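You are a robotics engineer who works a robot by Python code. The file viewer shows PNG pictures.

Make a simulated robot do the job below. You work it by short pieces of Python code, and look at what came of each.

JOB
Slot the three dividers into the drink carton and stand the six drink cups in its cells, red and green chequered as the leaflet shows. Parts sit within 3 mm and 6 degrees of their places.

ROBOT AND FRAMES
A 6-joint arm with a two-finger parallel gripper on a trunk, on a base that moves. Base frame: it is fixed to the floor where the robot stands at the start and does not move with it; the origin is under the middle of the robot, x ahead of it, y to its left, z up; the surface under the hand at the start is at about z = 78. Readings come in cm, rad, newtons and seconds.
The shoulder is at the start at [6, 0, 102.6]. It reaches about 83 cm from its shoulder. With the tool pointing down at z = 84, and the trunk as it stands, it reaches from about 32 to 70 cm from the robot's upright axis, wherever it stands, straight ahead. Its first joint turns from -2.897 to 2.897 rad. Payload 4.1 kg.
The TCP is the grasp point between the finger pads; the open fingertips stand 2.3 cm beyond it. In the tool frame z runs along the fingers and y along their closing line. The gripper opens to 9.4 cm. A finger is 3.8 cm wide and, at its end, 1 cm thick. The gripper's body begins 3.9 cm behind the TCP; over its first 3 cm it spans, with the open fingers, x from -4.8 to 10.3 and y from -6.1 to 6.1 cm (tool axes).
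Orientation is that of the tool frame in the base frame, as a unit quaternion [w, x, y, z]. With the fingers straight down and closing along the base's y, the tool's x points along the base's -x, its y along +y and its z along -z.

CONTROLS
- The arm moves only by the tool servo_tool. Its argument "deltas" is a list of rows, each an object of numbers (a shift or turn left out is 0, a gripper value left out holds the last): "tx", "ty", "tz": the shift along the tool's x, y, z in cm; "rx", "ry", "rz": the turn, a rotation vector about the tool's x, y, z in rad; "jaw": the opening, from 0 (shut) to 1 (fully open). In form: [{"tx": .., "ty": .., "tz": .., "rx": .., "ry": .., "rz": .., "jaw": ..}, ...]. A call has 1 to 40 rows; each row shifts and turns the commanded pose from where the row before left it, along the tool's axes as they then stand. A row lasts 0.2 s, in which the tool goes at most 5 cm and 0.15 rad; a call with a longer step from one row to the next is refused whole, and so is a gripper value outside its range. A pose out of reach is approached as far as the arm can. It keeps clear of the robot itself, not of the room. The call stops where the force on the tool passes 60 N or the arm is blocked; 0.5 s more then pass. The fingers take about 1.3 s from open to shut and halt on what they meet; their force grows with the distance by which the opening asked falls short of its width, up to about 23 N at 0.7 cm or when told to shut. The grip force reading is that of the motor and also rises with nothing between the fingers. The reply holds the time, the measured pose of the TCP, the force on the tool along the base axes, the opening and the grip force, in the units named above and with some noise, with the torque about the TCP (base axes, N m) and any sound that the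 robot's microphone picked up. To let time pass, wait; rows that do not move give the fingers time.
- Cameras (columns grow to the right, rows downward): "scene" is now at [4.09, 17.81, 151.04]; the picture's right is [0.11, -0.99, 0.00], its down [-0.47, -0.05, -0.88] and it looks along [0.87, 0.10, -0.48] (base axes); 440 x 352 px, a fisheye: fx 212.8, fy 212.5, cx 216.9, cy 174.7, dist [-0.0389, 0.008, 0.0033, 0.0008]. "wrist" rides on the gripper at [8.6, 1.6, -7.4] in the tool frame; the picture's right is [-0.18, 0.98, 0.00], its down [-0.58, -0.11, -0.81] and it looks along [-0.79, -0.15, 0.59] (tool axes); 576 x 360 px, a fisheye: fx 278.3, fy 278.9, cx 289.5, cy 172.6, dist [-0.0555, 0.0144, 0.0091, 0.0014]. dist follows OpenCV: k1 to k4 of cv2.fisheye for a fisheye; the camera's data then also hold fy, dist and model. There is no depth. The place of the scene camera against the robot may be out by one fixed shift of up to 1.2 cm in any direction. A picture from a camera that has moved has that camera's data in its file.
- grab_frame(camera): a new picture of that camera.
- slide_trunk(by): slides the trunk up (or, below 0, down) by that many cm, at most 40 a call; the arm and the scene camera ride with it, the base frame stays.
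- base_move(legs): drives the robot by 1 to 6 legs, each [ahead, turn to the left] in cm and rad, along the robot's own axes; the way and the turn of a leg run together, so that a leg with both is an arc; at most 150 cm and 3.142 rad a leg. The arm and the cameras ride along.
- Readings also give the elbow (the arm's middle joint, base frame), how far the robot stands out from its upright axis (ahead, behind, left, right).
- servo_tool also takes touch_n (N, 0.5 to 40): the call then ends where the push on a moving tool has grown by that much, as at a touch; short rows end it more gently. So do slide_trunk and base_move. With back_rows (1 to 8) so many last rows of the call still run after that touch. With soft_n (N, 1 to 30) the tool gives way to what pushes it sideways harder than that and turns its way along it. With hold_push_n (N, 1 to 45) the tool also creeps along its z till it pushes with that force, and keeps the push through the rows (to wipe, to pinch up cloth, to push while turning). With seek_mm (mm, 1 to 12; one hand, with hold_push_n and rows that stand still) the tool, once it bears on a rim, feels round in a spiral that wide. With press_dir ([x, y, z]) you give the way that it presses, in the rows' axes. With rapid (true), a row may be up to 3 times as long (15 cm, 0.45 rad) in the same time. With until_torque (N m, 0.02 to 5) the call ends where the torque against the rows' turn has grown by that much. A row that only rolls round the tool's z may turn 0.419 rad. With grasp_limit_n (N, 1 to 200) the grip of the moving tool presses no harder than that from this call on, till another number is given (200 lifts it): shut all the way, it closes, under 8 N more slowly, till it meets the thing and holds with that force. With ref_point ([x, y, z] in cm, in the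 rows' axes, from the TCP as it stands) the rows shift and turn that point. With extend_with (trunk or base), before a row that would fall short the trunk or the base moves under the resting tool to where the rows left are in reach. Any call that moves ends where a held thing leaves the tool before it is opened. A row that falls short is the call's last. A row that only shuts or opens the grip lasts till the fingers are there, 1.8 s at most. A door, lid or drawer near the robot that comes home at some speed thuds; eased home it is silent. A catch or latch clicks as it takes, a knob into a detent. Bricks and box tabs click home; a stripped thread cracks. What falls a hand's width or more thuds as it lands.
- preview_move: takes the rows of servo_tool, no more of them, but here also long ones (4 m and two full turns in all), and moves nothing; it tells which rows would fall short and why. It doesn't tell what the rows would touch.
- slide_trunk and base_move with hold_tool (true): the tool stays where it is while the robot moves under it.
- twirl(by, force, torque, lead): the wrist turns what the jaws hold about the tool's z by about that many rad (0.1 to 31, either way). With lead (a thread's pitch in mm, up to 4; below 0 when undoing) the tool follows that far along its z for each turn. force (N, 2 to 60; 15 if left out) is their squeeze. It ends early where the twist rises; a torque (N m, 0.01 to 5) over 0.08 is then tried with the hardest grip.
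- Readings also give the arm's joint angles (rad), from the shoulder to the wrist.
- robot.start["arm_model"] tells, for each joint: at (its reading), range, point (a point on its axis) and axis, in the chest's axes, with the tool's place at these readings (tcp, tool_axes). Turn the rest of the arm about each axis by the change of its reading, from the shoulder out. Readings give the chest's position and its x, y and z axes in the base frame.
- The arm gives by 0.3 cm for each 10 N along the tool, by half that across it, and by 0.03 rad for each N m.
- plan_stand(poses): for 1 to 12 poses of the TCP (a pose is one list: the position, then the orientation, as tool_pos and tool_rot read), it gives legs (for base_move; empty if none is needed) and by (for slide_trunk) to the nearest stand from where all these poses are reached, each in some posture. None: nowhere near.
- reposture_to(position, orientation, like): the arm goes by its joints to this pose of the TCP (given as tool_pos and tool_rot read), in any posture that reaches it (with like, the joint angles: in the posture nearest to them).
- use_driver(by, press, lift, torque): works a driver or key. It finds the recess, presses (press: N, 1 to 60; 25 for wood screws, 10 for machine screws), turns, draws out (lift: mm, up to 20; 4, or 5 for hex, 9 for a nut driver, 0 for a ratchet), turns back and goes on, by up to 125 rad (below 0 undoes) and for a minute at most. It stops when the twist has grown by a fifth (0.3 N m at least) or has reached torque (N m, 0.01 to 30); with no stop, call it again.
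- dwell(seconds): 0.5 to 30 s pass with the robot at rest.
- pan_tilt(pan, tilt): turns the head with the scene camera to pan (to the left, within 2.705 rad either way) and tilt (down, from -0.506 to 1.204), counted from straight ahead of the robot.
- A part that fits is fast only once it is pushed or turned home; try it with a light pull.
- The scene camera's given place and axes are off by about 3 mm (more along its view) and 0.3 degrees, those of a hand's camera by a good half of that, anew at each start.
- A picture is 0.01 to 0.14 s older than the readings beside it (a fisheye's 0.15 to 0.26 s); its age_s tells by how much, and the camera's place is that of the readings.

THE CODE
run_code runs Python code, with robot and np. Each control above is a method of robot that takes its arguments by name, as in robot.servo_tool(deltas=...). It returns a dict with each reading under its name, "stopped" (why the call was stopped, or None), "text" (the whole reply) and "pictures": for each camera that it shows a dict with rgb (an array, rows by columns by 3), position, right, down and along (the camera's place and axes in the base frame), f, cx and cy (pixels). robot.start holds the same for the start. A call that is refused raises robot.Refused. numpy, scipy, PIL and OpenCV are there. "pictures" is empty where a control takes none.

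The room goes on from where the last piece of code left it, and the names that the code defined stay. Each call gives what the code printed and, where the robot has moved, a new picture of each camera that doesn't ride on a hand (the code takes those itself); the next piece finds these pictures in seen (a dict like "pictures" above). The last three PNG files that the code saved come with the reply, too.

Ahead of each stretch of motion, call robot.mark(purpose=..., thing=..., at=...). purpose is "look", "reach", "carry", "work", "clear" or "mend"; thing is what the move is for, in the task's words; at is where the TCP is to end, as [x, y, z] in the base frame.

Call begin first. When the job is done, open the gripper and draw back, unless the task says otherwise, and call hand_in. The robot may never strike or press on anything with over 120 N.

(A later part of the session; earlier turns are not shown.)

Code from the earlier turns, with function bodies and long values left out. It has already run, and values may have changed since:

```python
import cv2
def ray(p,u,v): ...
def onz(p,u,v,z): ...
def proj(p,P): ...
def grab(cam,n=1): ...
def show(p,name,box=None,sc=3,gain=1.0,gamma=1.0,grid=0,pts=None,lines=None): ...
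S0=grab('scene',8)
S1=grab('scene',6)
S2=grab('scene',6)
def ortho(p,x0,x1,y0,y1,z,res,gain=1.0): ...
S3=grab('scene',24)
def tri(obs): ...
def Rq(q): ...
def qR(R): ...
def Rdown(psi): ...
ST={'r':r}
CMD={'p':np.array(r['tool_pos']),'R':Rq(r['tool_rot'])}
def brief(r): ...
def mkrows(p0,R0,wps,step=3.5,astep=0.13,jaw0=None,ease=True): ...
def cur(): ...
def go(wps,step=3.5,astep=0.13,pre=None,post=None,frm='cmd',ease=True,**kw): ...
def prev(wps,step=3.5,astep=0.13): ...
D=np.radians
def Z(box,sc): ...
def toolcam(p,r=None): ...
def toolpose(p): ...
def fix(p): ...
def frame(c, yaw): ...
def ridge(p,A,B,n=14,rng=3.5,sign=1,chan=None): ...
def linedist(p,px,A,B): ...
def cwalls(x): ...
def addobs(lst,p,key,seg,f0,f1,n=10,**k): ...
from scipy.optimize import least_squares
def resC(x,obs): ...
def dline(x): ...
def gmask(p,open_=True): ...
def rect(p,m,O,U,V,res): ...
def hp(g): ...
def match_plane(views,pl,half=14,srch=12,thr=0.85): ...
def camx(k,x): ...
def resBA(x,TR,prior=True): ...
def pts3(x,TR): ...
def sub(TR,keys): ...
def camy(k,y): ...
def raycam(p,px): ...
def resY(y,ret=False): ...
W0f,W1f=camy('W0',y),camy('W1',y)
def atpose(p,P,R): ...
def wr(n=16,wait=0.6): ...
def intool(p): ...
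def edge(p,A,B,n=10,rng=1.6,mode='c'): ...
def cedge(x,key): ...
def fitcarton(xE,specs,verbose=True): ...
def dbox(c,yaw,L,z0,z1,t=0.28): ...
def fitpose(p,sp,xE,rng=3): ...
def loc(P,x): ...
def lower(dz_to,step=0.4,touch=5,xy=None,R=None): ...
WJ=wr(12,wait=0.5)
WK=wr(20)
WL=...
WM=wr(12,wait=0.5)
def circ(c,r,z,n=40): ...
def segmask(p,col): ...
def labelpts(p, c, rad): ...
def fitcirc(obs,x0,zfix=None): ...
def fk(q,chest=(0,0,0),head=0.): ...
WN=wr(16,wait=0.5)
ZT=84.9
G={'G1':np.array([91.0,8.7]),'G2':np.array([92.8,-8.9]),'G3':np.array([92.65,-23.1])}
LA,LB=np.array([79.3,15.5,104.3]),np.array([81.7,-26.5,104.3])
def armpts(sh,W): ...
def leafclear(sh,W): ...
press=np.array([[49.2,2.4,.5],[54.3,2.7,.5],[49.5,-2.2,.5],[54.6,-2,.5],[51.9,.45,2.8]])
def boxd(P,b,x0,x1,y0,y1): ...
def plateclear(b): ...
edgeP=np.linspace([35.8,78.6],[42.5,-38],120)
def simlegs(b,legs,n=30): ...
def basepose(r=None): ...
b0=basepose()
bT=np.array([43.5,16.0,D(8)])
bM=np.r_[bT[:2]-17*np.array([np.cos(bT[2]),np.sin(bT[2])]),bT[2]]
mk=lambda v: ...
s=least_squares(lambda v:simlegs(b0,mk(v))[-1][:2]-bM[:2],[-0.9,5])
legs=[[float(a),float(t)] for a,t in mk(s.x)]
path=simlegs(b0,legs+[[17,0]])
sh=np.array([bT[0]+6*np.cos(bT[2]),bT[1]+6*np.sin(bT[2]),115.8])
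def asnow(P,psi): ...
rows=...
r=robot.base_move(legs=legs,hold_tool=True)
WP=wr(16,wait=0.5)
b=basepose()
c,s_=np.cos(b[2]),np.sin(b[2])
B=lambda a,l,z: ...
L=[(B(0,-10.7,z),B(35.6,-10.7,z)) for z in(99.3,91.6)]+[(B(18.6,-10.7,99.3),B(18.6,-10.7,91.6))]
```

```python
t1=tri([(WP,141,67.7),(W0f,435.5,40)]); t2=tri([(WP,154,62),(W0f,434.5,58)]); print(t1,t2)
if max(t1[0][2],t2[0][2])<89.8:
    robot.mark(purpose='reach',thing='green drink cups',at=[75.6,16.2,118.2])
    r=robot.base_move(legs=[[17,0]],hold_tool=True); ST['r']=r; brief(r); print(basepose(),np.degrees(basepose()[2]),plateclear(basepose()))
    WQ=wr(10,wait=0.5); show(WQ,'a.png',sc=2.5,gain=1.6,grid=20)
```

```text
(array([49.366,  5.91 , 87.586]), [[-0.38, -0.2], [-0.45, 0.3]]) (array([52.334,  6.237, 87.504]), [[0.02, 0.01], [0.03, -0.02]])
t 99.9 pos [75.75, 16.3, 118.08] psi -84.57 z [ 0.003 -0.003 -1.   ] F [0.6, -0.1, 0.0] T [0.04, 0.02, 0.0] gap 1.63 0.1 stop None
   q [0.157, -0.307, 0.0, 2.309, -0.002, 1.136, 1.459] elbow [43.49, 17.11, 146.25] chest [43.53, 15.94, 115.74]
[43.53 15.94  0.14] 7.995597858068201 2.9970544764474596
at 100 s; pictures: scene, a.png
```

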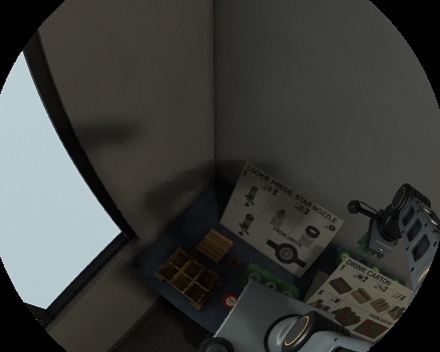

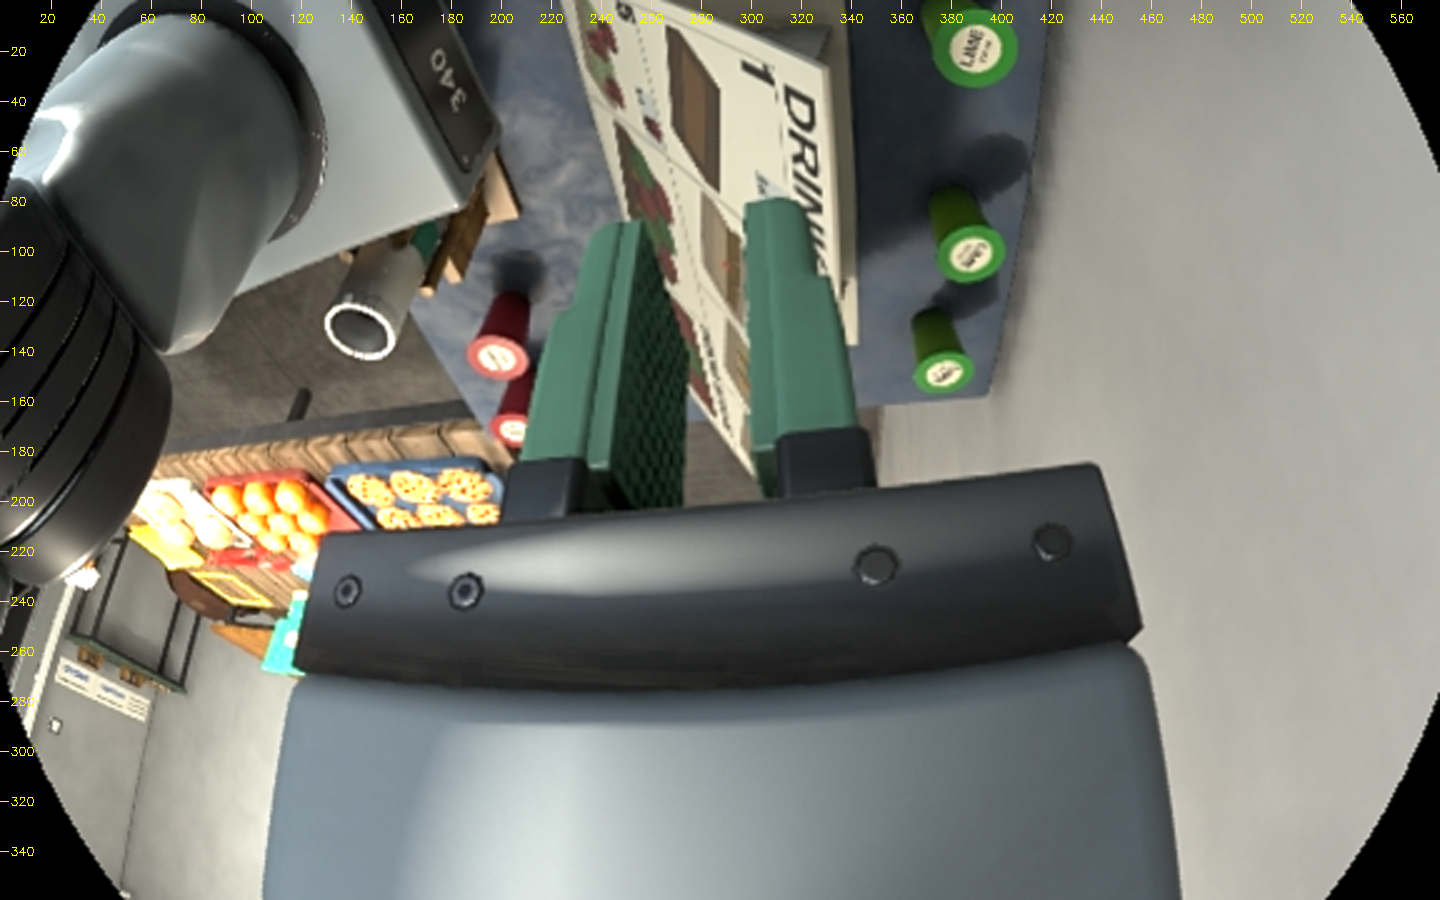

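```python
TQ=intool(WQ)
a,b_=onz(TQ,128,212.5,-3.9),onz(TQ,440,185.5,-3.9); print('rail lower corners',a,b_)
xr=(a[0]+b_[0])/2
for xx in (xr,xr+0.6):
    for u,v in((117,267),(456,251),(116,280),(458,266),(105,358),(472,358)):
        d=ray(TQ,u,v); print(np.round(TQ['position']+d*(xx-TQ['position'][0])/d[0],1),end=' ')
    print()
CMD['p'],CMD['R']=cur()
for n,c,rad in (('G1',(389.5,19.5),16),('G2',(387.5,101.5),14),('G3',(377,148.5),12)):
    print(n,fitcirc([(WQ,labelpts(WQ,c,rad))],[*onz(WQ,*c,ZT)[:2],1.75,ZT],zfix=ZT))
wps=[([89.5,-4.5,113],Rdown(D(-87)),0.82),([92.3,-8.6,106],None,0.82),([92.6,-8.9,93],None,0.82)]
prev(wps)
```

```text
rail lower corners [ 2.772 -4.48  -3.9  ] [ 2.667  4.601 -3.9  ]
[ 2.7 -4.4 -5.7] [ 2.7  4.5 -5.7] [ 2.7 -4.4 -6.1] [ 2.7  4.5 -6.1] [ 2.7 -4.4 -8.5] [ 2.7  4.5 -8.2] 
[ 3.3 -3.8 -5.9] [ 3.3  4.2 -5.9] [ 3.3 -3.7 -6.2] [ 3.3  4.2 -6.2] [ 3.3 -3.7 -8.4] [ 3.3  4.2 -8.1] 
G1 (array([91.238,  8.586,  1.705]), np.float64(0.01790619272406878))
G2 (array([93.127, -9.006,  1.716]), np.float64(0.016772855667712465))
G3 (array([ 92.943, -23.3  ,   1.752]), np.float64(0.035860592432973494))
15 every row is in reach
at 100 s; pictures: scene
```

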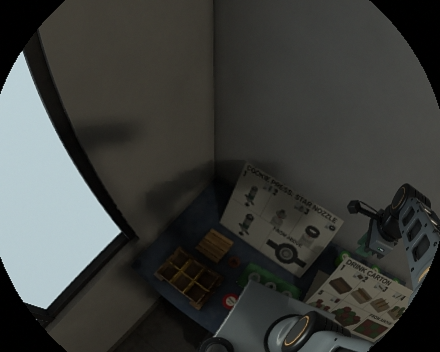

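```python
robot.mark(purpose='reach',thing='green drink cup',at=[92.9,-8.9,85.5])
r=go(wps,step=3.0)
WR=wr(16,wait=0.5); brief(ST['r'])
def findcup(p,guess,z=None):
    z=z or ZT; c=proj(p,[guess[0],guess[1],z]); dist=np.linalg.norm(np.r_[guess[:2],z]-p['position'])
    x,e=fitcirc([(p,labelpts(p,c,2.9/dist*300))],[guess[0],guess[1],1.72,z],zfix=z); return x,e
g2=findcup(WR,[92.9,-8.9]); print(g2); 
try: print('G3',findcup(WR,[92.8,-23.2]))
except Exception as e: print(e)
show(WR,'a.png',sc=2.7,gain=1.6,grid=20,lines=circ(g2[0],2.9,ZT))
```

```text
t 104.1 pos [92.32, -8.85, 93.05] psi -86.92 z [-0.004  0.001 -1.   ] F [0.7, -0.7, 0.3] T [-0.02, -0.01, 0.03] gap 7.75 0.0 stop None
   q [0.677, 0.838, 0.0, 1.602, 0.0, 0.707, 0.977] elbow [71.33, 3.82, 134.07] chest [43.52, 15.91, 115.74]
t 104.6 pos [92.3, -8.84, 93.1] psi -86.76 z [-0.003  0.003 -1.   ] F [0.1, -0.9, -0.1] T [0.01, 0.0, -0.01] gap 7.75 0.1 stop None
   q [0.677, 0.836, 0.0, 1.602, 0.0, 0.705, 0.977] elbow [71.45, 3.89, 134.17] chest [43.5, 15.92, 115.74]
(array([92.803, -8.993,  1.732]), np.float64(0.005323205404741801))
G3 (array([ 92.806, -23.571,   0.906]), np.float64(0.15396477282258716))
at 105 s; pictures: scene, a.png
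```

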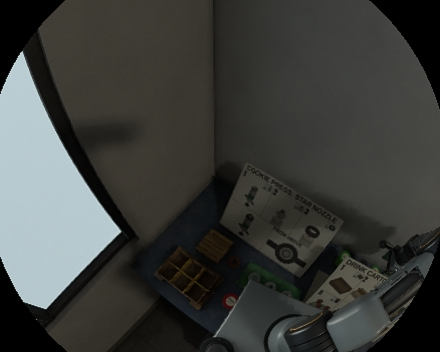

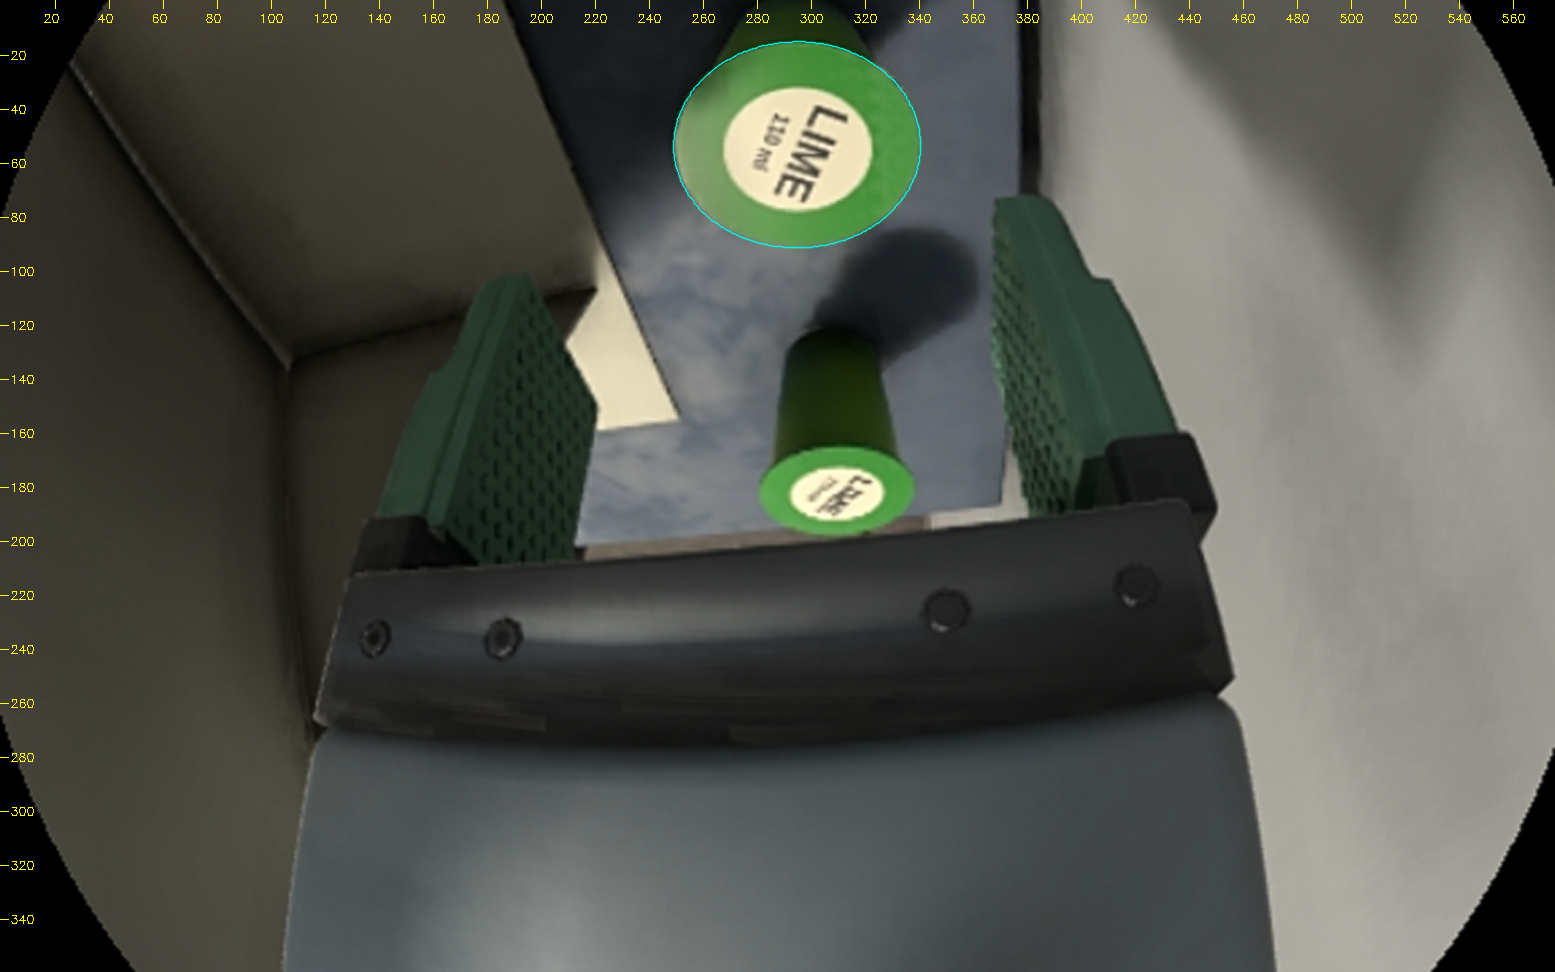

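```python
def off(): return CMD['p']-np.array(ST['r']['tool_pos'])
print(off())
o=off(); tgt=np.array([92.8,-8.99,85.7])
r=go([(tgt+o+[0,0,4],None),(tgt+o,None)],step=1.6)
r=robot.servo_tool(deltas=[dict(jaw=0)],grasp_limit_n=12); ST['r']=r; brief(r)
WS=wr(12,wait=0.5); brief(ST['r'])
def heldcup(p,zt):
    T=intool(p); c=proj(T,[0,0,zt]); pts=labelpts(T,c+[0,-8],75); pts=pts[pts[:,1]<196]
    return fitcirc([(T,pts)],[0,0,1.73,zt],zfix=zt)
show(WS,'a.png',sc=2.7,gain=1.6,grid=20,lines=circ(g2[0],2.9,ZT))
try: print(heldcup(WS,WS['tp'][2]-ZT))
except Exception as e: print(e)
```

```text
[ 0.3  -0.06 -0.1 ]
t 106.1 pos [92.8, -8.93, 85.42] psi -86.92 z [-0.003  0.003 -1.   ] F [-0.5, 0.1, -0.5] T [-0.01, -0.01, 0.01] gap 7.75 0.1 stop None
   q [0.675, 1.023, 0.0, 1.518, 0.0, 0.602, 0.979] elbow [74.18, 2.05, 129.16] chest [43.5, 15.92, 115.74]
t 107.7 pos [92.81, -8.94, 85.41] psi -86.92 z [-0.003  0.003 -1.   ] F [-0.7, -0.3, 0.4] T [-0.01, -0.01, 0.02] gap 5.7 10.6 stop None
   q [0.675, 1.025, 0.0, 1.517, 0.0, 0.604, 0.981] elbow [74.18, 2.05, 129.16] chest [43.5, 15.92, 115.74]
t 108.2 pos [92.81, -8.94, 85.41] psi -86.92 z [-0.004  0.001 -1.   ] F [-0.2, 0.3, 0.3] T [0.0, 0.02, 0.05] gap 5.7 11.3 stop None
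   q [0.675, 1.025, 0.0, 1.518, 0.0, 0.602, 0.981] elbow [74.18, 2.05, 129.16] chest [43.5, 15.92, 115.74]
OpenCV(4.12.0) /io/opencv/modules/imgproc/src/convhull.cpp:143: error: (-215:Assertion failed) total >= 0 && (depth == CV_32F || depth == CV_32S) in function 'convexHull'
at 108 s; pictures: scene, a.png
```

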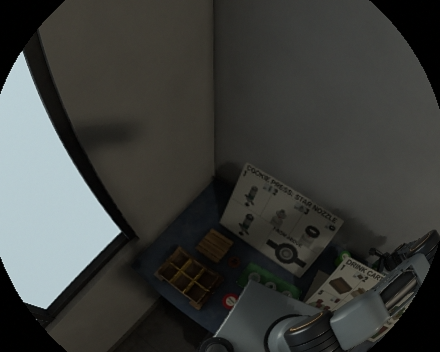

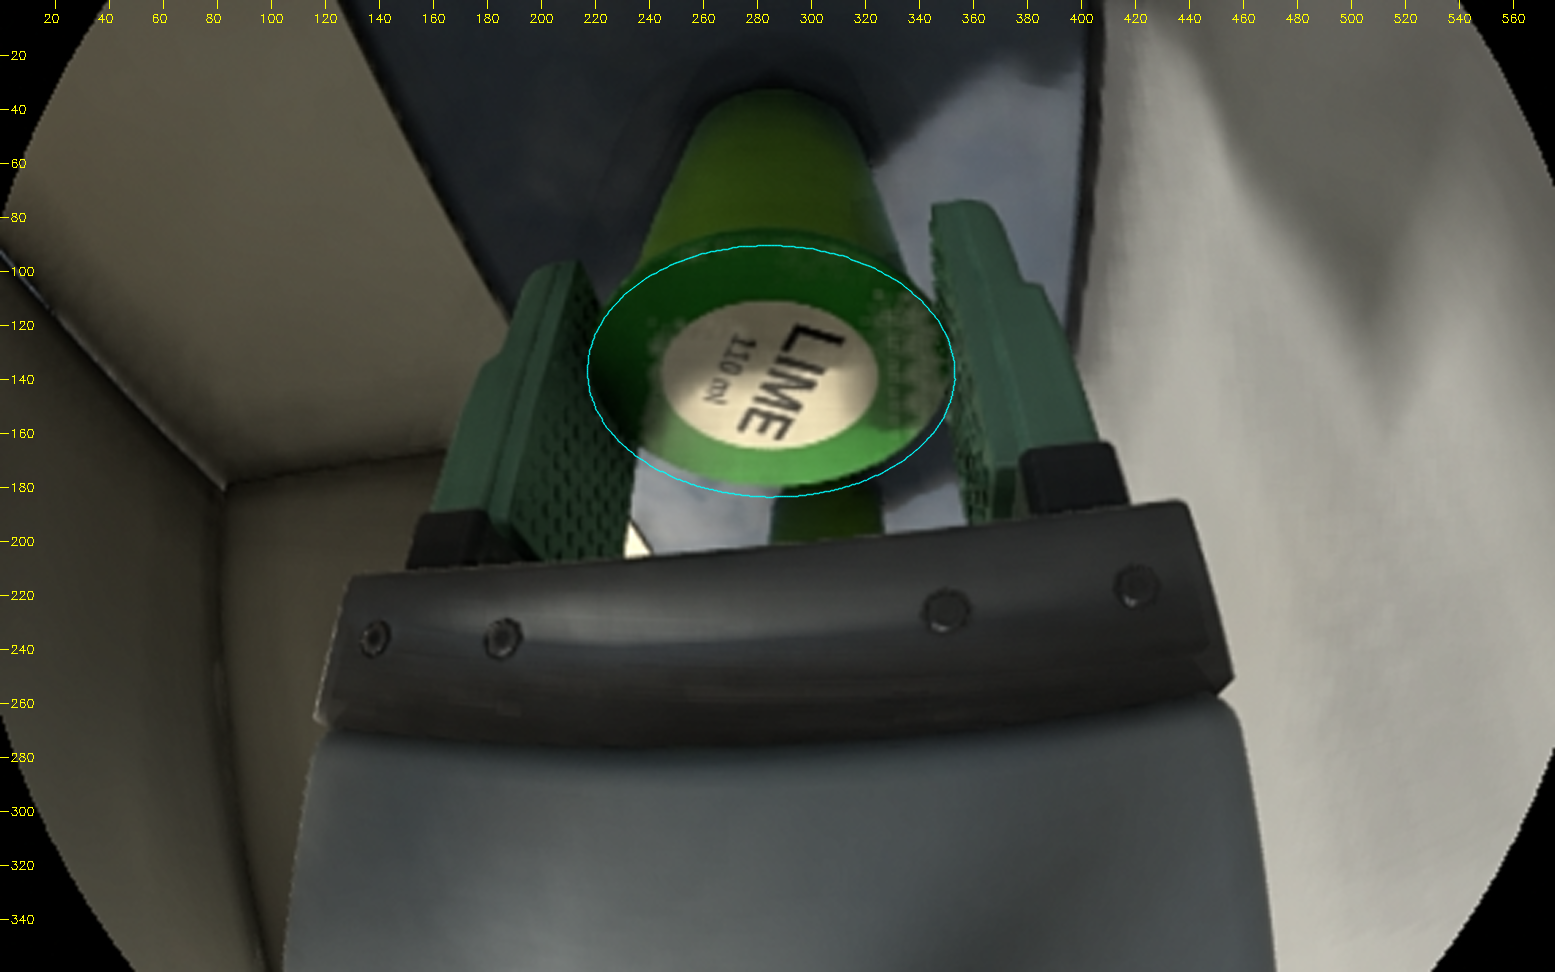

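```python
from scipy.ndimage import gaussian_filter1d as gf
def ringpts(p,c,r,z,rng,a0=0,a1=2*np.pi,n=48,chan=None,vmax=360):
    g=(np.log(p['rgb'][...,2]+6) if chan is None else chan(p['rgb'])).astype(np.float32); out=[]
    for a in np.linspace(a0,a1,n,endpoint=False):
        e=np.array([np.cos(a),np.sin(a),0]); P=np.array([c[0],c[1],z])+r*e; q=proj(p,P); t=proj(p,P+0.01*np.array([-e[1],e[0],0]))-q; t/=np.linalg.norm(t); nn=np.array([-t[1],t[0]])
        if nn@(proj(p,P+0.01*e)-q)<0: nn=-nn
        if not(3<q[0]<572 and 3<q[1]<vmax): continue
        s=np.arange(-rng-1,rng+1.01,0.1); pts=q[None,None]+s[:,None,None]*nn+np.arange(-1,1.1,1)[None,:,None]*t
        pr=np.exp(cv2.remap(g,pts[...,0].astype(np.float32),pts[...,1].astype(np.float32),cv2.INTER_CUBIC)).mean(1) if chan is None else cv2.remap(g,pts[...,0].astype(np.float32),pts[...,1].astype(np.float32),cv2.INTER_CUBIC).mean(1)
        d=-gf(pr,4,order=1); i=np.argmax(np.where(abs(s)<=rng,d,-9))
        if abs(s[i])<rng-0.15 and d[i]>0: out.append(q+nn*s[i])
    return out
RL=1.725
def fitlabel(p,c,z,freez=False,rng=6,vmax=360):
    x=np.array([c[0],c[1],z],float)
    for it in range(3):
        pts=ringpts(p,x,RL,x[2],rng if it==0 else 2.5,vmax=vmax)
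        f=lambda v:np.array([np.linalg.norm(onz(p,u,w,v[2] if freez else z)[:2]-v[:2])-RL for u,w in pts]+[(v[2]-z)*1e-3])
        s=least_squares(f,x,loss='soft_l1',f_scale=0.02); x=s.x
    return x,round(float(np.std(s.fun)),3),len(pts)
print('WR free z',fitlabel(WR,[92.8,-9],84.9,True),'WS',fitlabel(WS,[92.8,-9],84.8,True))
print('held',fitlabel(intool(WS),[0,0],0.62,True))
print('G3 from WR',fitlabel(WR,[92.8,-23.3],84.8))
xK=np.array([49.28,57.27,D(3.15),19.12,12.76,82.5,0.28,78.1]); FC=frame(xK[:2],xK[2]); PIT=6.375
cell=lambda i,j,z=0:FC(i*PIT,j*PIT/2,z)
def klines(x):
    F=frame(x[:2],x[2]); z=x[5]
    return [cedge(x,k) for k in('Lo','Bo','Fo','Ro')]+[(F(-10,0,z),F(10,0,z))]+[(F(s*PIT/2,-6.1,z),F(s*PIT/2,6.1,z)) for s in(1,-1)]
p0=CMD['p'].copy(); c1=cell(1,-1,85.65)
wps=[(p0+[-0.2,0,3],None),(p0+[-0.8,0.5,27],None),([88,-3,116],Rdown(D(-80))),([80,22,115.5],Rdown(D(-52))),([66,48,108],Rdown(D(-20))),(c1+[1.5,-1,11],Rdown(D(1))),(c1+[0,0,6]+o*0,Rdown(D(3.15)))]
rows,_,_=mkrows(CMD['p'],CMD['R'],wps,step=3.6); print(len(rows),robot.preview_move(deltas=rows)['text'])
```

```text
WR free z (array([92.814, -8.991, 84.891]), 0.008, 48) WS (array([92.78 , -8.992, 84.666]), 0.008, 48)
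held (array([-0.033, -0.025,  0.727]), 0.009, 48)
G3 from WR (array([ 92.668, -23.372,  84.8  ]), 0.023, 48)
36 every row is in reach
at 108 s; pictures: scene
```

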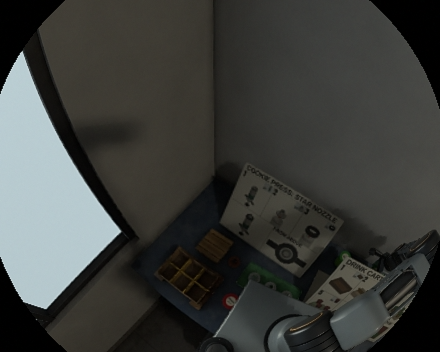

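```python
robot.mark(purpose='carry',thing='green drink cup',at=list(c1))
wps[-1]=(c1+[0,0,6]+[0.15,0.1,0],Rdown(D(3.15)))
r=go(wps,step=3.6)
WT=wr(16,wait=0.6); brief(ST['r'])
print('held',fitlabel(intool(WT),[0,0],0.7,True))
show(WT,'a.png',sc=2.7,gain=1.6,grid=20,lines=klines(xK))
```

```text
t 116.0 pos [45.62, 63.61, 91.8] psi 2.86 z [-0.004 -0.002 -1.   ] F [1.3, 0.3, -1.1] T [0.0, 0.03, 0.02] gap 5.7 11.3 stop None
   q [-1.511, 0.798, 0.0, 1.738, 0.002, 0.607, 1.599] elbow [47.45, 41.48, 134.82] chest [43.49, 15.94, 115.74]
t 116.6 pos [45.65, 63.61, 91.81] psi 2.86 z [-0.004 -0.002 -1.   ] F [-0.4, 0.1, -1.9] T [0.03, 0.03, 0.03] gap 5.7 11.2 stop None
   q [-1.511, 0.798, 0.0, 1.738, 0.002, 0.607, 1.599] elbow [47.21, 41.42, 135.21] chest [43.49, 15.95, 115.74]
held (array([-0.024, -0.026,  0.713]), 0.008, 48)
at 117 s; pictures: scene, a.png
```

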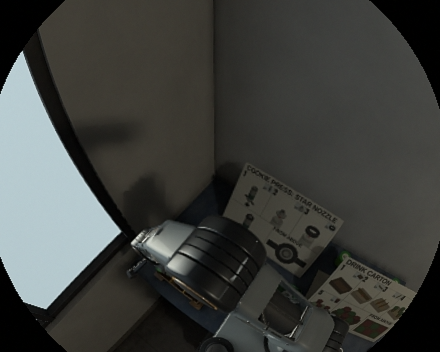

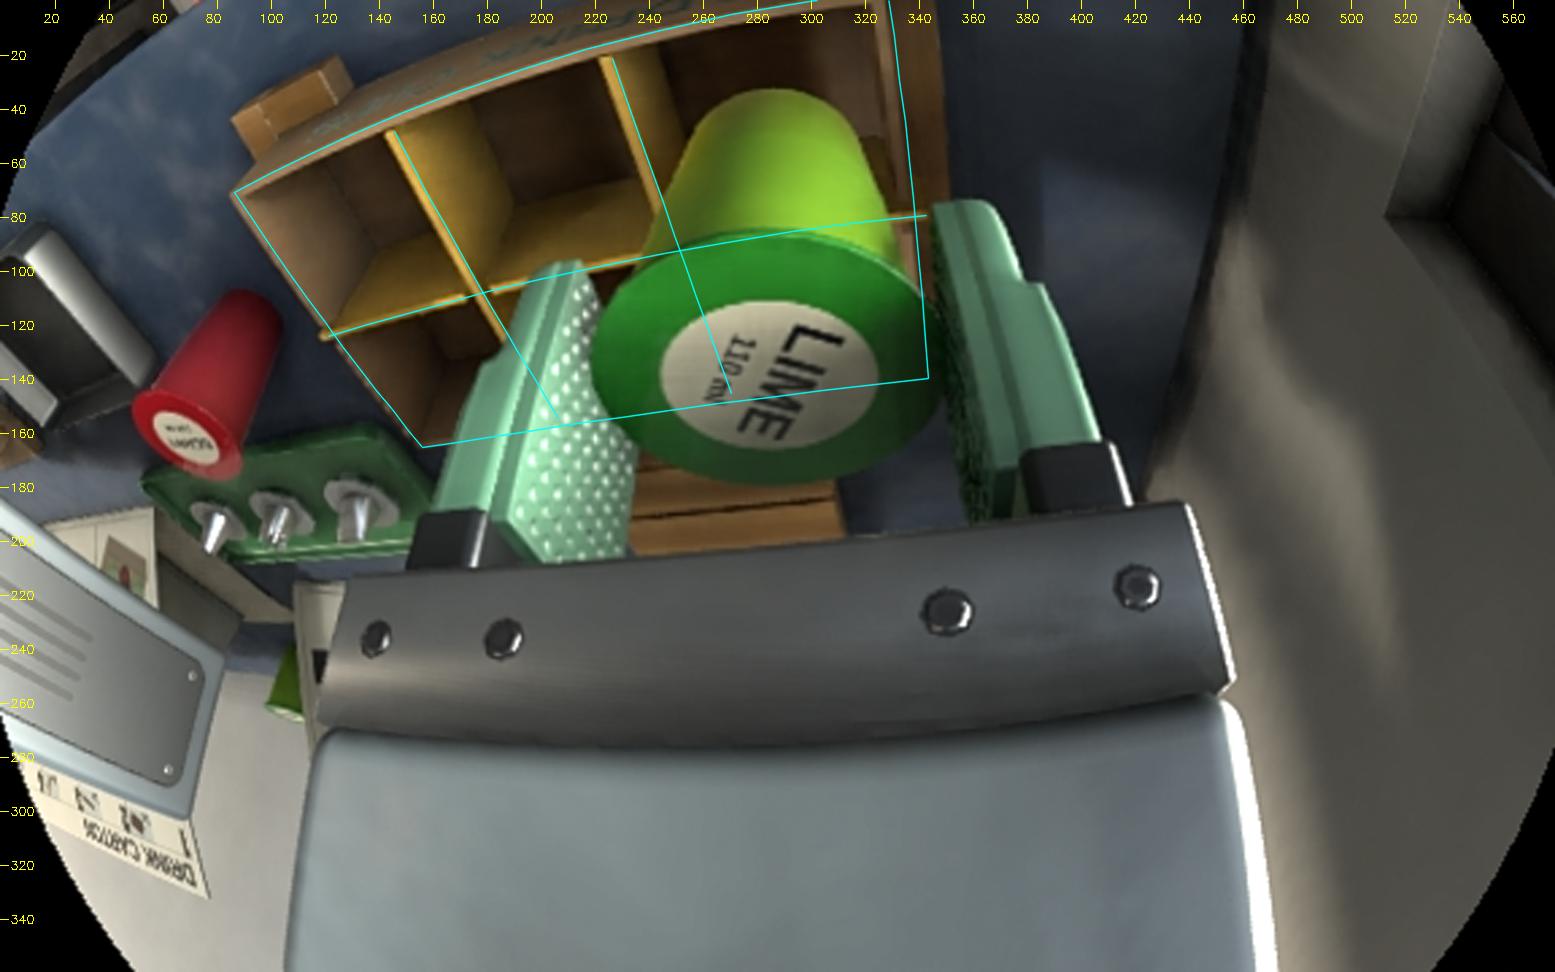

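```python
def occl(p):
    a=p['rgb']; R,Gc,Bc=a[...,0],a[...,1],a[...,2]
    m=((Gc>R*1.05)&(Gc>Bc*1.05))|((R>Gc*1.9)&(R>Bc*1.6)&(Gc<Bc*1.35+2))
    m=cv2.morphologyEx(m.astype(np.uint8),cv2.MORPH_OPEN,np.ones((3,3),np.uint8))
    m=cv2.morphologyEx(m,cv2.MORPH_CLOSE,np.ones((9,9),np.uint8))
    cs,_=cv2.findContours(m,cv2.RETR_EXTERNAL,cv2.CHAIN_APPROX_SIMPLE); cv2.drawContours(m,cs,-1,1,-1)
    cv2.fillPoly(m,[np.array([[100,360],[112,205],[148,188],[380,162],[425,160],[445,182],[478,360]])],1)
    m[a.sum(-1)<4]=1
    return cv2.dilate(m,np.ones((9,9),np.uint8))
def kmodel(x):
    F=frame(x[:2],x[2]); z=x[3]; l,w=1.5*PIT,PIT; S={}
    S['R']=(F(-l,-w,z),F(-l,w,z));S['L']=(F(l,-w,z),F(l,w,z));S['F']=(F(-l,-w,z),F(l,-w,z));S['B']=(F(-l,w,z),F(l,w,z))
    S['long']=(F(-l,0,z+.03),F(l,0,z+.03)); S['s1']=(F(-PIT/2,-w,z+.03),F(-PIT/2,w,z+.03)); S['s2']=(F(PIT/2,-w,z+.03),F(PIT/2,w,z+.03))
    return S
def bar(p,A,B,P,rng,g):
    q=proj(p,P); d=(B-A)/np.linalg.norm(B-A); t=proj(p,P+0.05*d)-q; t/=np.linalg.norm(t); nn=np.array([-t[1],t[0]])
    e=np.cross(d,[0,0,1]); w=abs((proj(p,P+0.14*e)-proj(p,P-0.14*e))@nn); w=max(w,1.6)
    s=np.arange(-rng-w-2,rng+w+2.01,0.1); pts=q[None,None]+s[:,None,None]*nn+np.arange(-2,2.1,1)[None,:,None]*t
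    pr=cv2.remap(g,pts[...,0].astype(np.float32),pts[...,1].astype(np.float32),cv2.INTER_CUBIC).mean(1)
    dd=gf(pr,4,order=1); k=int(round(w/2/0.1)); a=np.maximum(np.roll(dd,k),0); b=np.maximum(-np.roll(dd,-k),0)
    sc=np.where(abs(s)<=rng,np.sqrt(a*b)+0.3*(a+b),0); i=np.argmax(sc)
    if abs(s[i])>rng-0.15 or np.sqrt(a[i]*b[i])<0.15: return None
    return q+nn*s[i]
def fitK(p,x0=None,name=None,box=None,sc=2.7,verbose=True):
    x=np.array([xK[0],xK[1],xK[2],82.5]) if x0 is None else np.array(x0); xp=x.copy(); m=occl(p); g=p['rgb'][...,0].astype(np.float32)
    for it,rng in enumerate((5,2.5,1.6)):
        ob=[]
        for k,(A,B) in kmodel(x).items():
            Ln=np.linalg.norm(B-A)
            for s in np.arange(0.7,Ln-0.6,0.45):
                if min(s%PIT,PIT-s%PIT)<0.75: continue
                P=A+(B-A)*s/Ln; q=proj(p,P)
                if not(6<q[0]<569 and 5<q[1]<354) or m[int(q[1]),int(q[0])]: continue
                px=bar(p,A,B,P,rng,g)
                if px is not None: ob.append((k,px,ray(p,*px)))
        def f(v):
            S=kmodel(v); N={k:(lambda n:n/np.linalg.norm(n))(np.cross(A-p['position'],B-p['position'])) for k,(A,B) in S.items()}
            return np.r_[[N[k]@d*278*(1 if len(k)==1 else 0.6) for k,_,d in ob],(v[3]-xp[3])/0.15*1.5,(v[2]-xp[2])/0.004*1.5]
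        s=least_squares(f,x,loss='soft_l1',f_scale=0.4); x=s.x
    if verbose: print('K',x[:2],'yaw %.2f z %.2f'%(np.degrees(x[2]),x[3]),{k:(len(e),round(float(np.median(e)),1)) for k in kmodel(x) for e in [[r_ for (kk,_,_),r_ in zip(ob,s.fun) if kk==k]] if e})
    if name: show(p,name,box,sc=sc,gain=1.7,grid=20,lines=list(kmodel(x).values()))
    return x
def aim(p,i,j,xk,h):
    c=frame(xk[:2],xk[2])(i*PIT,j*PIT/2,0)[:2]; cup=(p['tp']+p['tR']@h); d=c-cup[:2]; print('cell',c,'cup',cup,'move',d); return d
xT=fitK(WT,name='a.png',box=(70,0,360,180),sc=5)
h=fitlabel(intool(WT),[0,0],0.7,True)[0]
d=aim(WT,1,-1,xT,h)
for n,p in(('WL',WL),('WM',WM),('WN',WN),('WJ',WJ),('WK',WK)): print(n,end=' '); fitK(p)
```

```text
K [49.214 57.137] yaw 3.12 z 82.61 {'R': (17, 0.2), 'L': (10, 0.0), 'F': (27, 0.0), 'long': (12, -0.2), 's1': (11, -0.3), 's2': (8, -0.1)}
cell [45.684 63.329] cup [45.673 63.584 91.097] move [ 0.012 -0.254]
WL K [49.224 57.072] yaw 3.15 z 82.68 {'R': (17, -0.0), 'L': (12, -0.0), 'B': (23, 0.1), 'long': (31, -0.1), 's1': (1, 0.8), 's2': (11, 0.0)}
WM K [49.261 57.138] yaw 3.05 z 82.60 {'R': (17, 0.0), 'L': (11, -0.2), 'B': (9, 0.0), 'long': (32, 0.0), 's2': (12, 0.2)}
WN K [49.252 57.082] yaw 3.15 z 82.61 {'R': (11, 0.1), 'L': (8, 0.0), 'B': (32, 0.0), 'long': (1, -0.1), 's1': (10, -0.3), 's2': (8, -0.1)}
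WJ K [49.234 57.227] yaw 3.22 z 82.49 {'R': (8, 0.0), 'L': (12, 0.0), 'long': (32, 0.0), 's2': (5, -0.1)}
WK K [49.273 57.289] yaw 3.18 z 82.65 {'L': (18, 0.1), 'F': (2, -0.6), 'B': (20, 0.1), 'long': (15, -0.2), 's2': (17, -0.1)}
at 117 s; pictures: a.png
```

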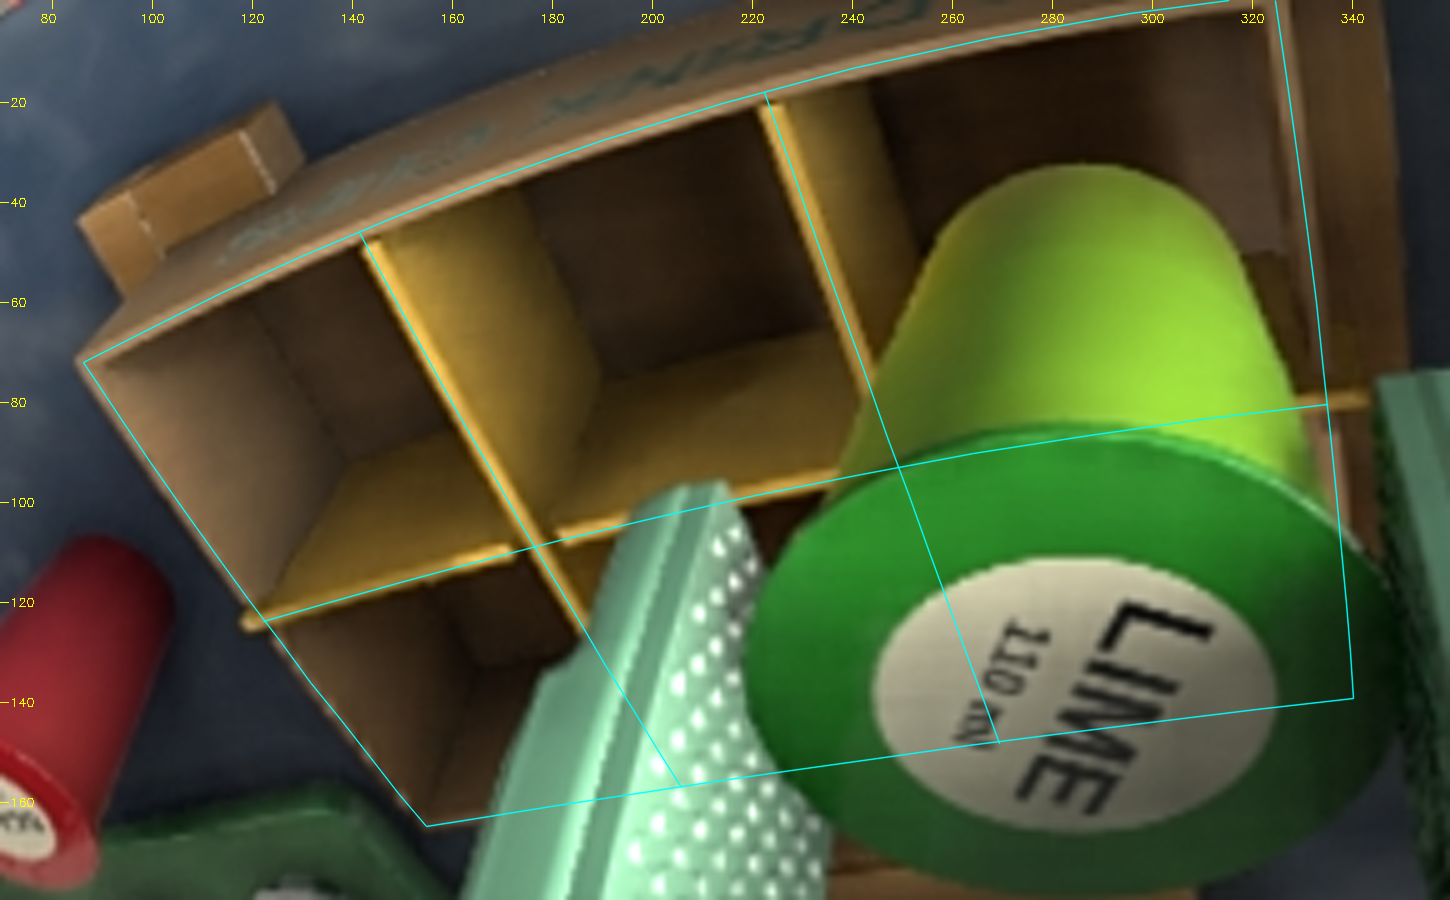

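```python
def setdown(d,drop,touch=3):
    p=CMD['p'].copy(); a=p+[d[0],d[1],-1.5]; b=p+[d[0],d[1],-(drop-0.8)]
    r=go([(a,None),(b,None)],step=1.3)
    zo=CMD['p'][2]-r['tool_pos'][2]; q=CMD['p'].copy(); R0=CMD['R']; q[2]-=1.25
    r=go([(q,None)],step=0.2,touch_n=touch,ease=False)
    if r['stopped']: CMD['p']=np.r_[q[:2],r['tool_pos'][2]+zo]; CMD['R']=R0
    return r
r=setdown(d,6.0)
WU=wr(16,wait=0.5); brief(ST['r'])
xU=fitK(WU,name='a.png'); h=fitlabel(intool(WU),[0,0],0.7,True)[0]; print(h); d=aim(WU,1,-1,xU,h)
```

```text
t 118.0 pos [45.59, 63.53, 86.61] psi 2.86 z [-0.004 -0.002 -1.   ] F [-0.1, -0.6, -2.0] T [-0.03, 0.02, 0.03] gap 5.7 11.3 stop None
   q [-1.511, 0.923, 0.0, 1.703, 0.002, 0.518, 1.599] elbow [47.45, 44.03, 131.72] chest [43.49, 15.96, 115.74]
t 119.8 pos [45.62, 63.58, 85.75] psi 2.86 z [-0.004 -0.002 -1.   ] F [-0.6, -0.3, 1.7] T [0.04, -0.01, -0.03] gap 5.7 11.6 stop stopped in row 7: the force on the tool changed by as much as was asked; the commanded pose now lies on the row's line, as far along as the tool got
   q [-1.51, 0.942, 0.0, 1.695, 0.003, 0.506, 1.597] elbow [47.31, 43.87, 131.42] chest [43.49, 15.94, 115.74]
t 120.3 pos [45.62, 63.58, 85.75] psi 2.86 z [-0.004 -0.002 -1.   ] F [1.7, 0.1, 0.9] T [-0.04, -0.01, -0.02] gap 5.7 11.0 stop None
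   q [-1.51, 0.942, 0.0, 1.695, 0.003, 0.506, 1.597] elbow [47.31, 43.87, 131.42] chest [43.49, 15.94, 115.74]
K [49.184 57.279] yaw 3.12 z 82.43 {'R': (6, 0.4), 'L': (2, 0.1), 'F': (32, 0.0), 'long': (10, -0.2), 's1': (10, -0.2), 's2': (2, -0.0)}
[-0.027 -0.027  0.717]
cell [45.655 63.471] cup [45.646 63.553 85.033] move [ 0.009 -0.082]
at 120 s; pictures: scene, a.png
```

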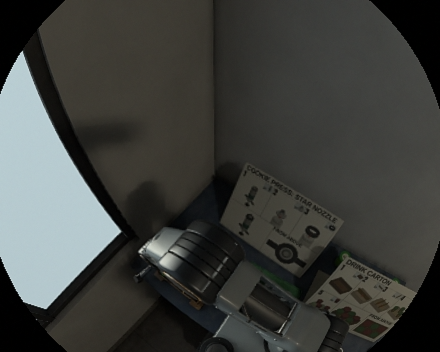

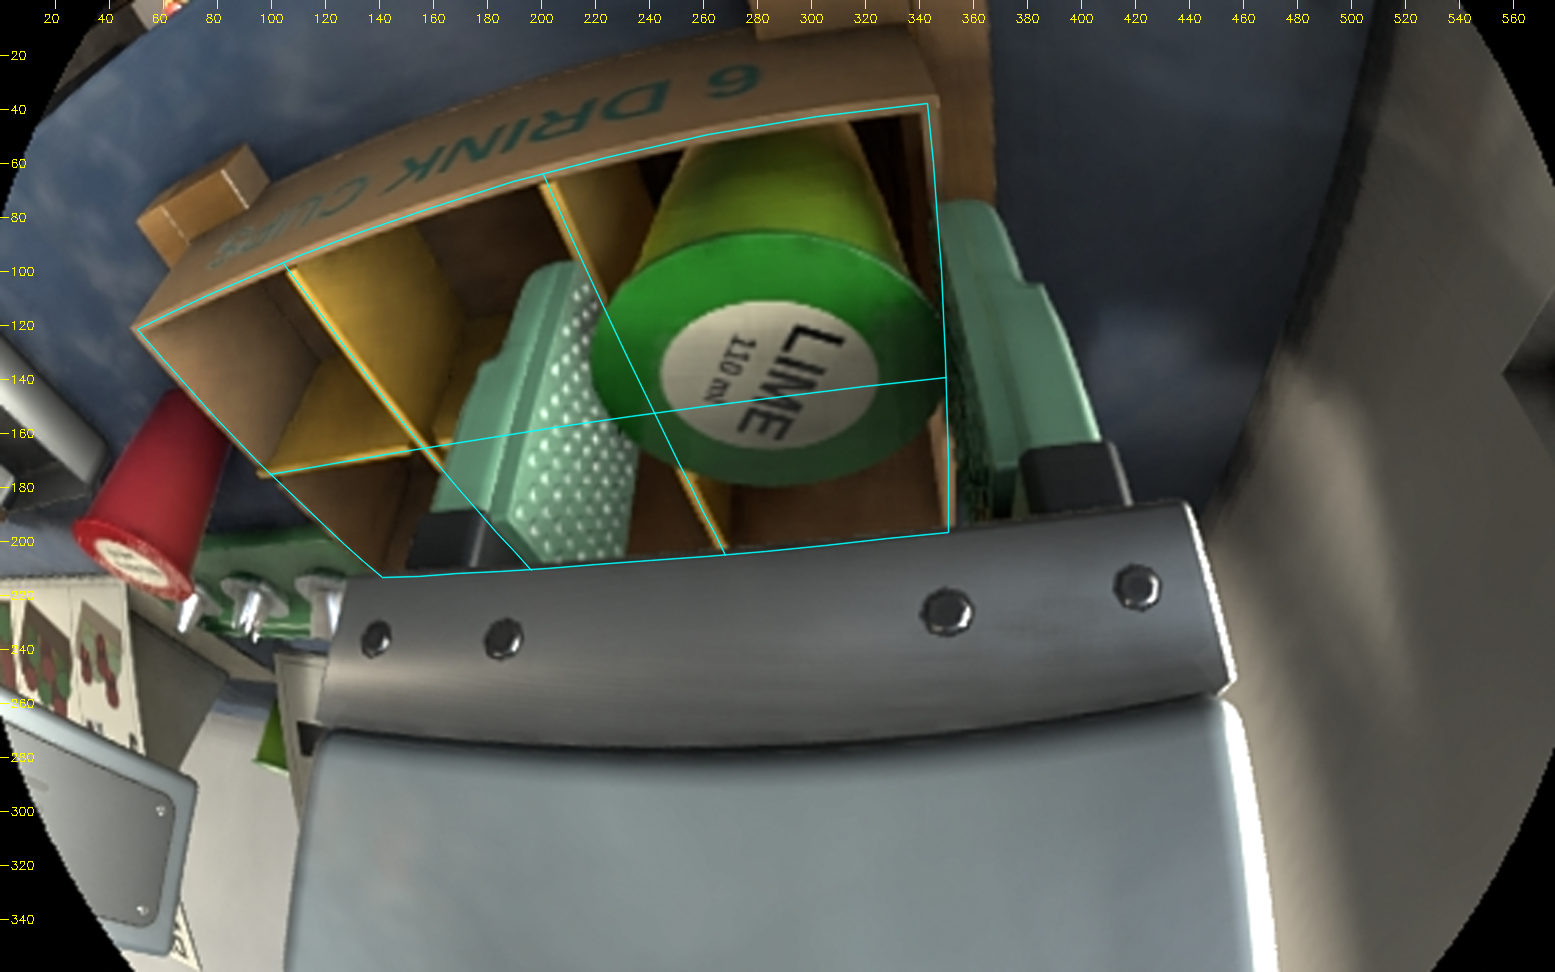

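```python
robot.mark(purpose='clear',thing='green drink cup',at=[45.6,63.5,92])
r=robot.servo_tool(deltas=[dict(jaw=0.8)]); ST['r']=r; brief(r)
p0=CMD['p'].copy(); g3=np.array([92.68,-23.3,85.65])
robot.mark(purpose='reach',thing='green drink cup',at=list(g3))
wps=[(p0+[0,0,4],None),(p0+[3,-1,10],Rdown(D(0))),([66,48,106],Rdown(D(-20))),([80,20,113],Rdown(D(-52))),([88,-10,112],Rdown(D(-80))),([92.2,-22,107],Rdown(D(-87))),(g3+[0.2,0,7.5],None)]
rows,_,_=mkrows(CMD['p'],CMD['R'],wps,step=4); print(len(rows),robot.preview_move(deltas=rows)['text'])
r=go(wps,step=4)
WV=wr(16,wait=0.6); brief(ST['r'])
g=fitlabel(WV,g3[:2],84.8,True); print(g,off())
pts,axs,tcp,Rt=fk(ST['r']['joint angles'],ST['r']['chest position'],basepose()[2]); print('wrist',pts[5],'axis pitch',np.degrees(np.arcsin(-axs[4][2])))
show(WV,'a.png',sc=2.7,gain=1.6,grid=20,lines=circ(g[0],2.9,g[0][2])+[(LA,LB)])
```

```text
t 121.1 pos [45.61, 63.59, 85.73] psi 3.32 z [-0.002 -0.002 -1.   ] F [-0.1, -0.2, 0.0] T [-0.01, 0.03, -0.01] gap 7.49 0.0 stop None
   q [-1.51, 0.944, 0.0, 1.693, 0.002, 0.506, 1.588] elbow [47.31, 43.87, 131.42] chest [43.49, 15.94, 115.74]
33 every row is in reach
t 128.3 pos [92.57, -23.04, 93.26] psi -87.00 z [-0.001 -0.004 -1.   ] F [-0.6, -0.1, -0.7] T [0.0, 0.01, 0.01] gap 7.49 0.0 stop None
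   q [0.885, 1.079, 0.0, 1.107, -0.003, 0.956, 0.775] elbow [70.9, -3.15, 127.19] chest [43.5, 15.92, 115.74]
t 128.9 pos [92.54, -23.0, 93.24] psi -87.00 z [-0.001 -0.004 -1.   ] F [0.1, -0.3, -0.3] T [0.04, 0.03, 0.01] gap 7.49 0.1 stop None
   q [0.885, 1.077, 0.0, 1.11, -0.003, 0.953, 0.775] elbow [70.9, -3.15, 127.19] chest [43.5, 15.92, 115.74]
(array([ 92.753, -23.232,  84.889]), 0.007, 48) [ 0.34 -0.3  -0.09]
wrist [ 92.624 -23.13  110.845] axis pitch 35.30110233461782
at 129 s; pictures: scene, a.png
```

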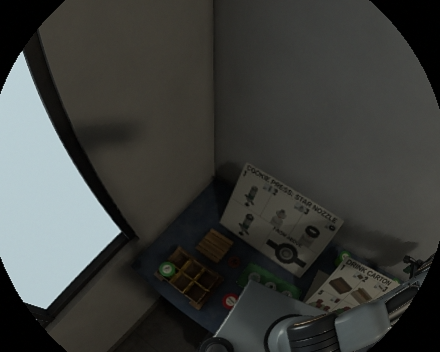

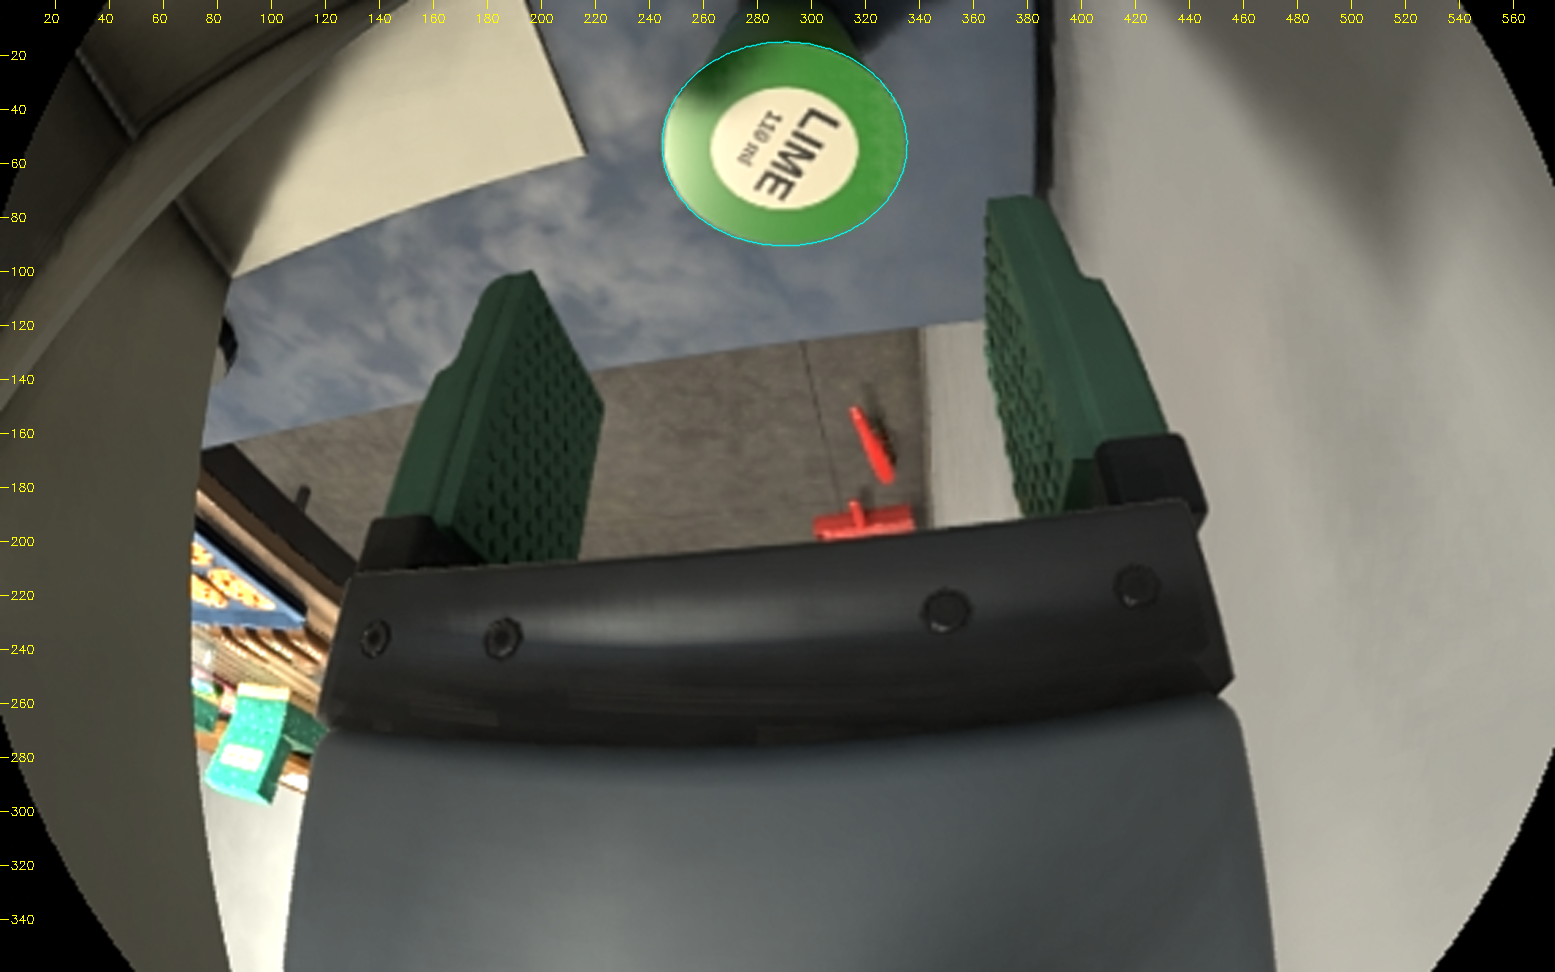

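```python
o=off(); tgt=np.r_[g[0][:2],85.85]
r=go([(tgt+o+[0,0,5],None),(tgt+o,None)],step=0.5,touch_n=5,ease=False)
if not r['stopped']:
    r=robot.servo_tool(deltas=[dict(jaw=0)],grasp_limit_n=12); ST['r']=r; brief(r)
    WW=wr(10,wait=0); print('held',fitlabel(intool(WW),[0,0],0.9,True,rng=8))
    show(WW,'a.png',sc=2.2,gain=1.6,grid=20)
```

```text
t 132.4 pos [92.87, -23.46, 85.86] psi -87.00 z [-0.001 -0.004 -1.   ] F [0.5, -0.4, -0.3] T [-0.04, -0.02, -0.06] gap 7.49 0.0 stop None
   q [0.885, 1.257, 0.0, 0.998, -0.003, 0.887, 0.775] elbow [72.22, -3.94, 122.23] chest [43.5, 15.92, 115.74]
t 133.9 pos [92.87, -23.48, 85.83] psi -87.00 z [-0.001 -0.004 -1.   ] F [0.2, 0.5, 0.1] T [0.02, -0.02, 0.01] gap 5.73 10.8 stop None
   q [0.885, 1.258, 0.0, 0.997, -0.003, 0.887, 0.775] elbow [72.22, -3.94, 122.23] chest [43.5, 15.92, 115.74]
held (array([ 0.098, -0.03 ,  1.032]), 0.01, 48)
at 134 s; pictures: scene, a.png
```

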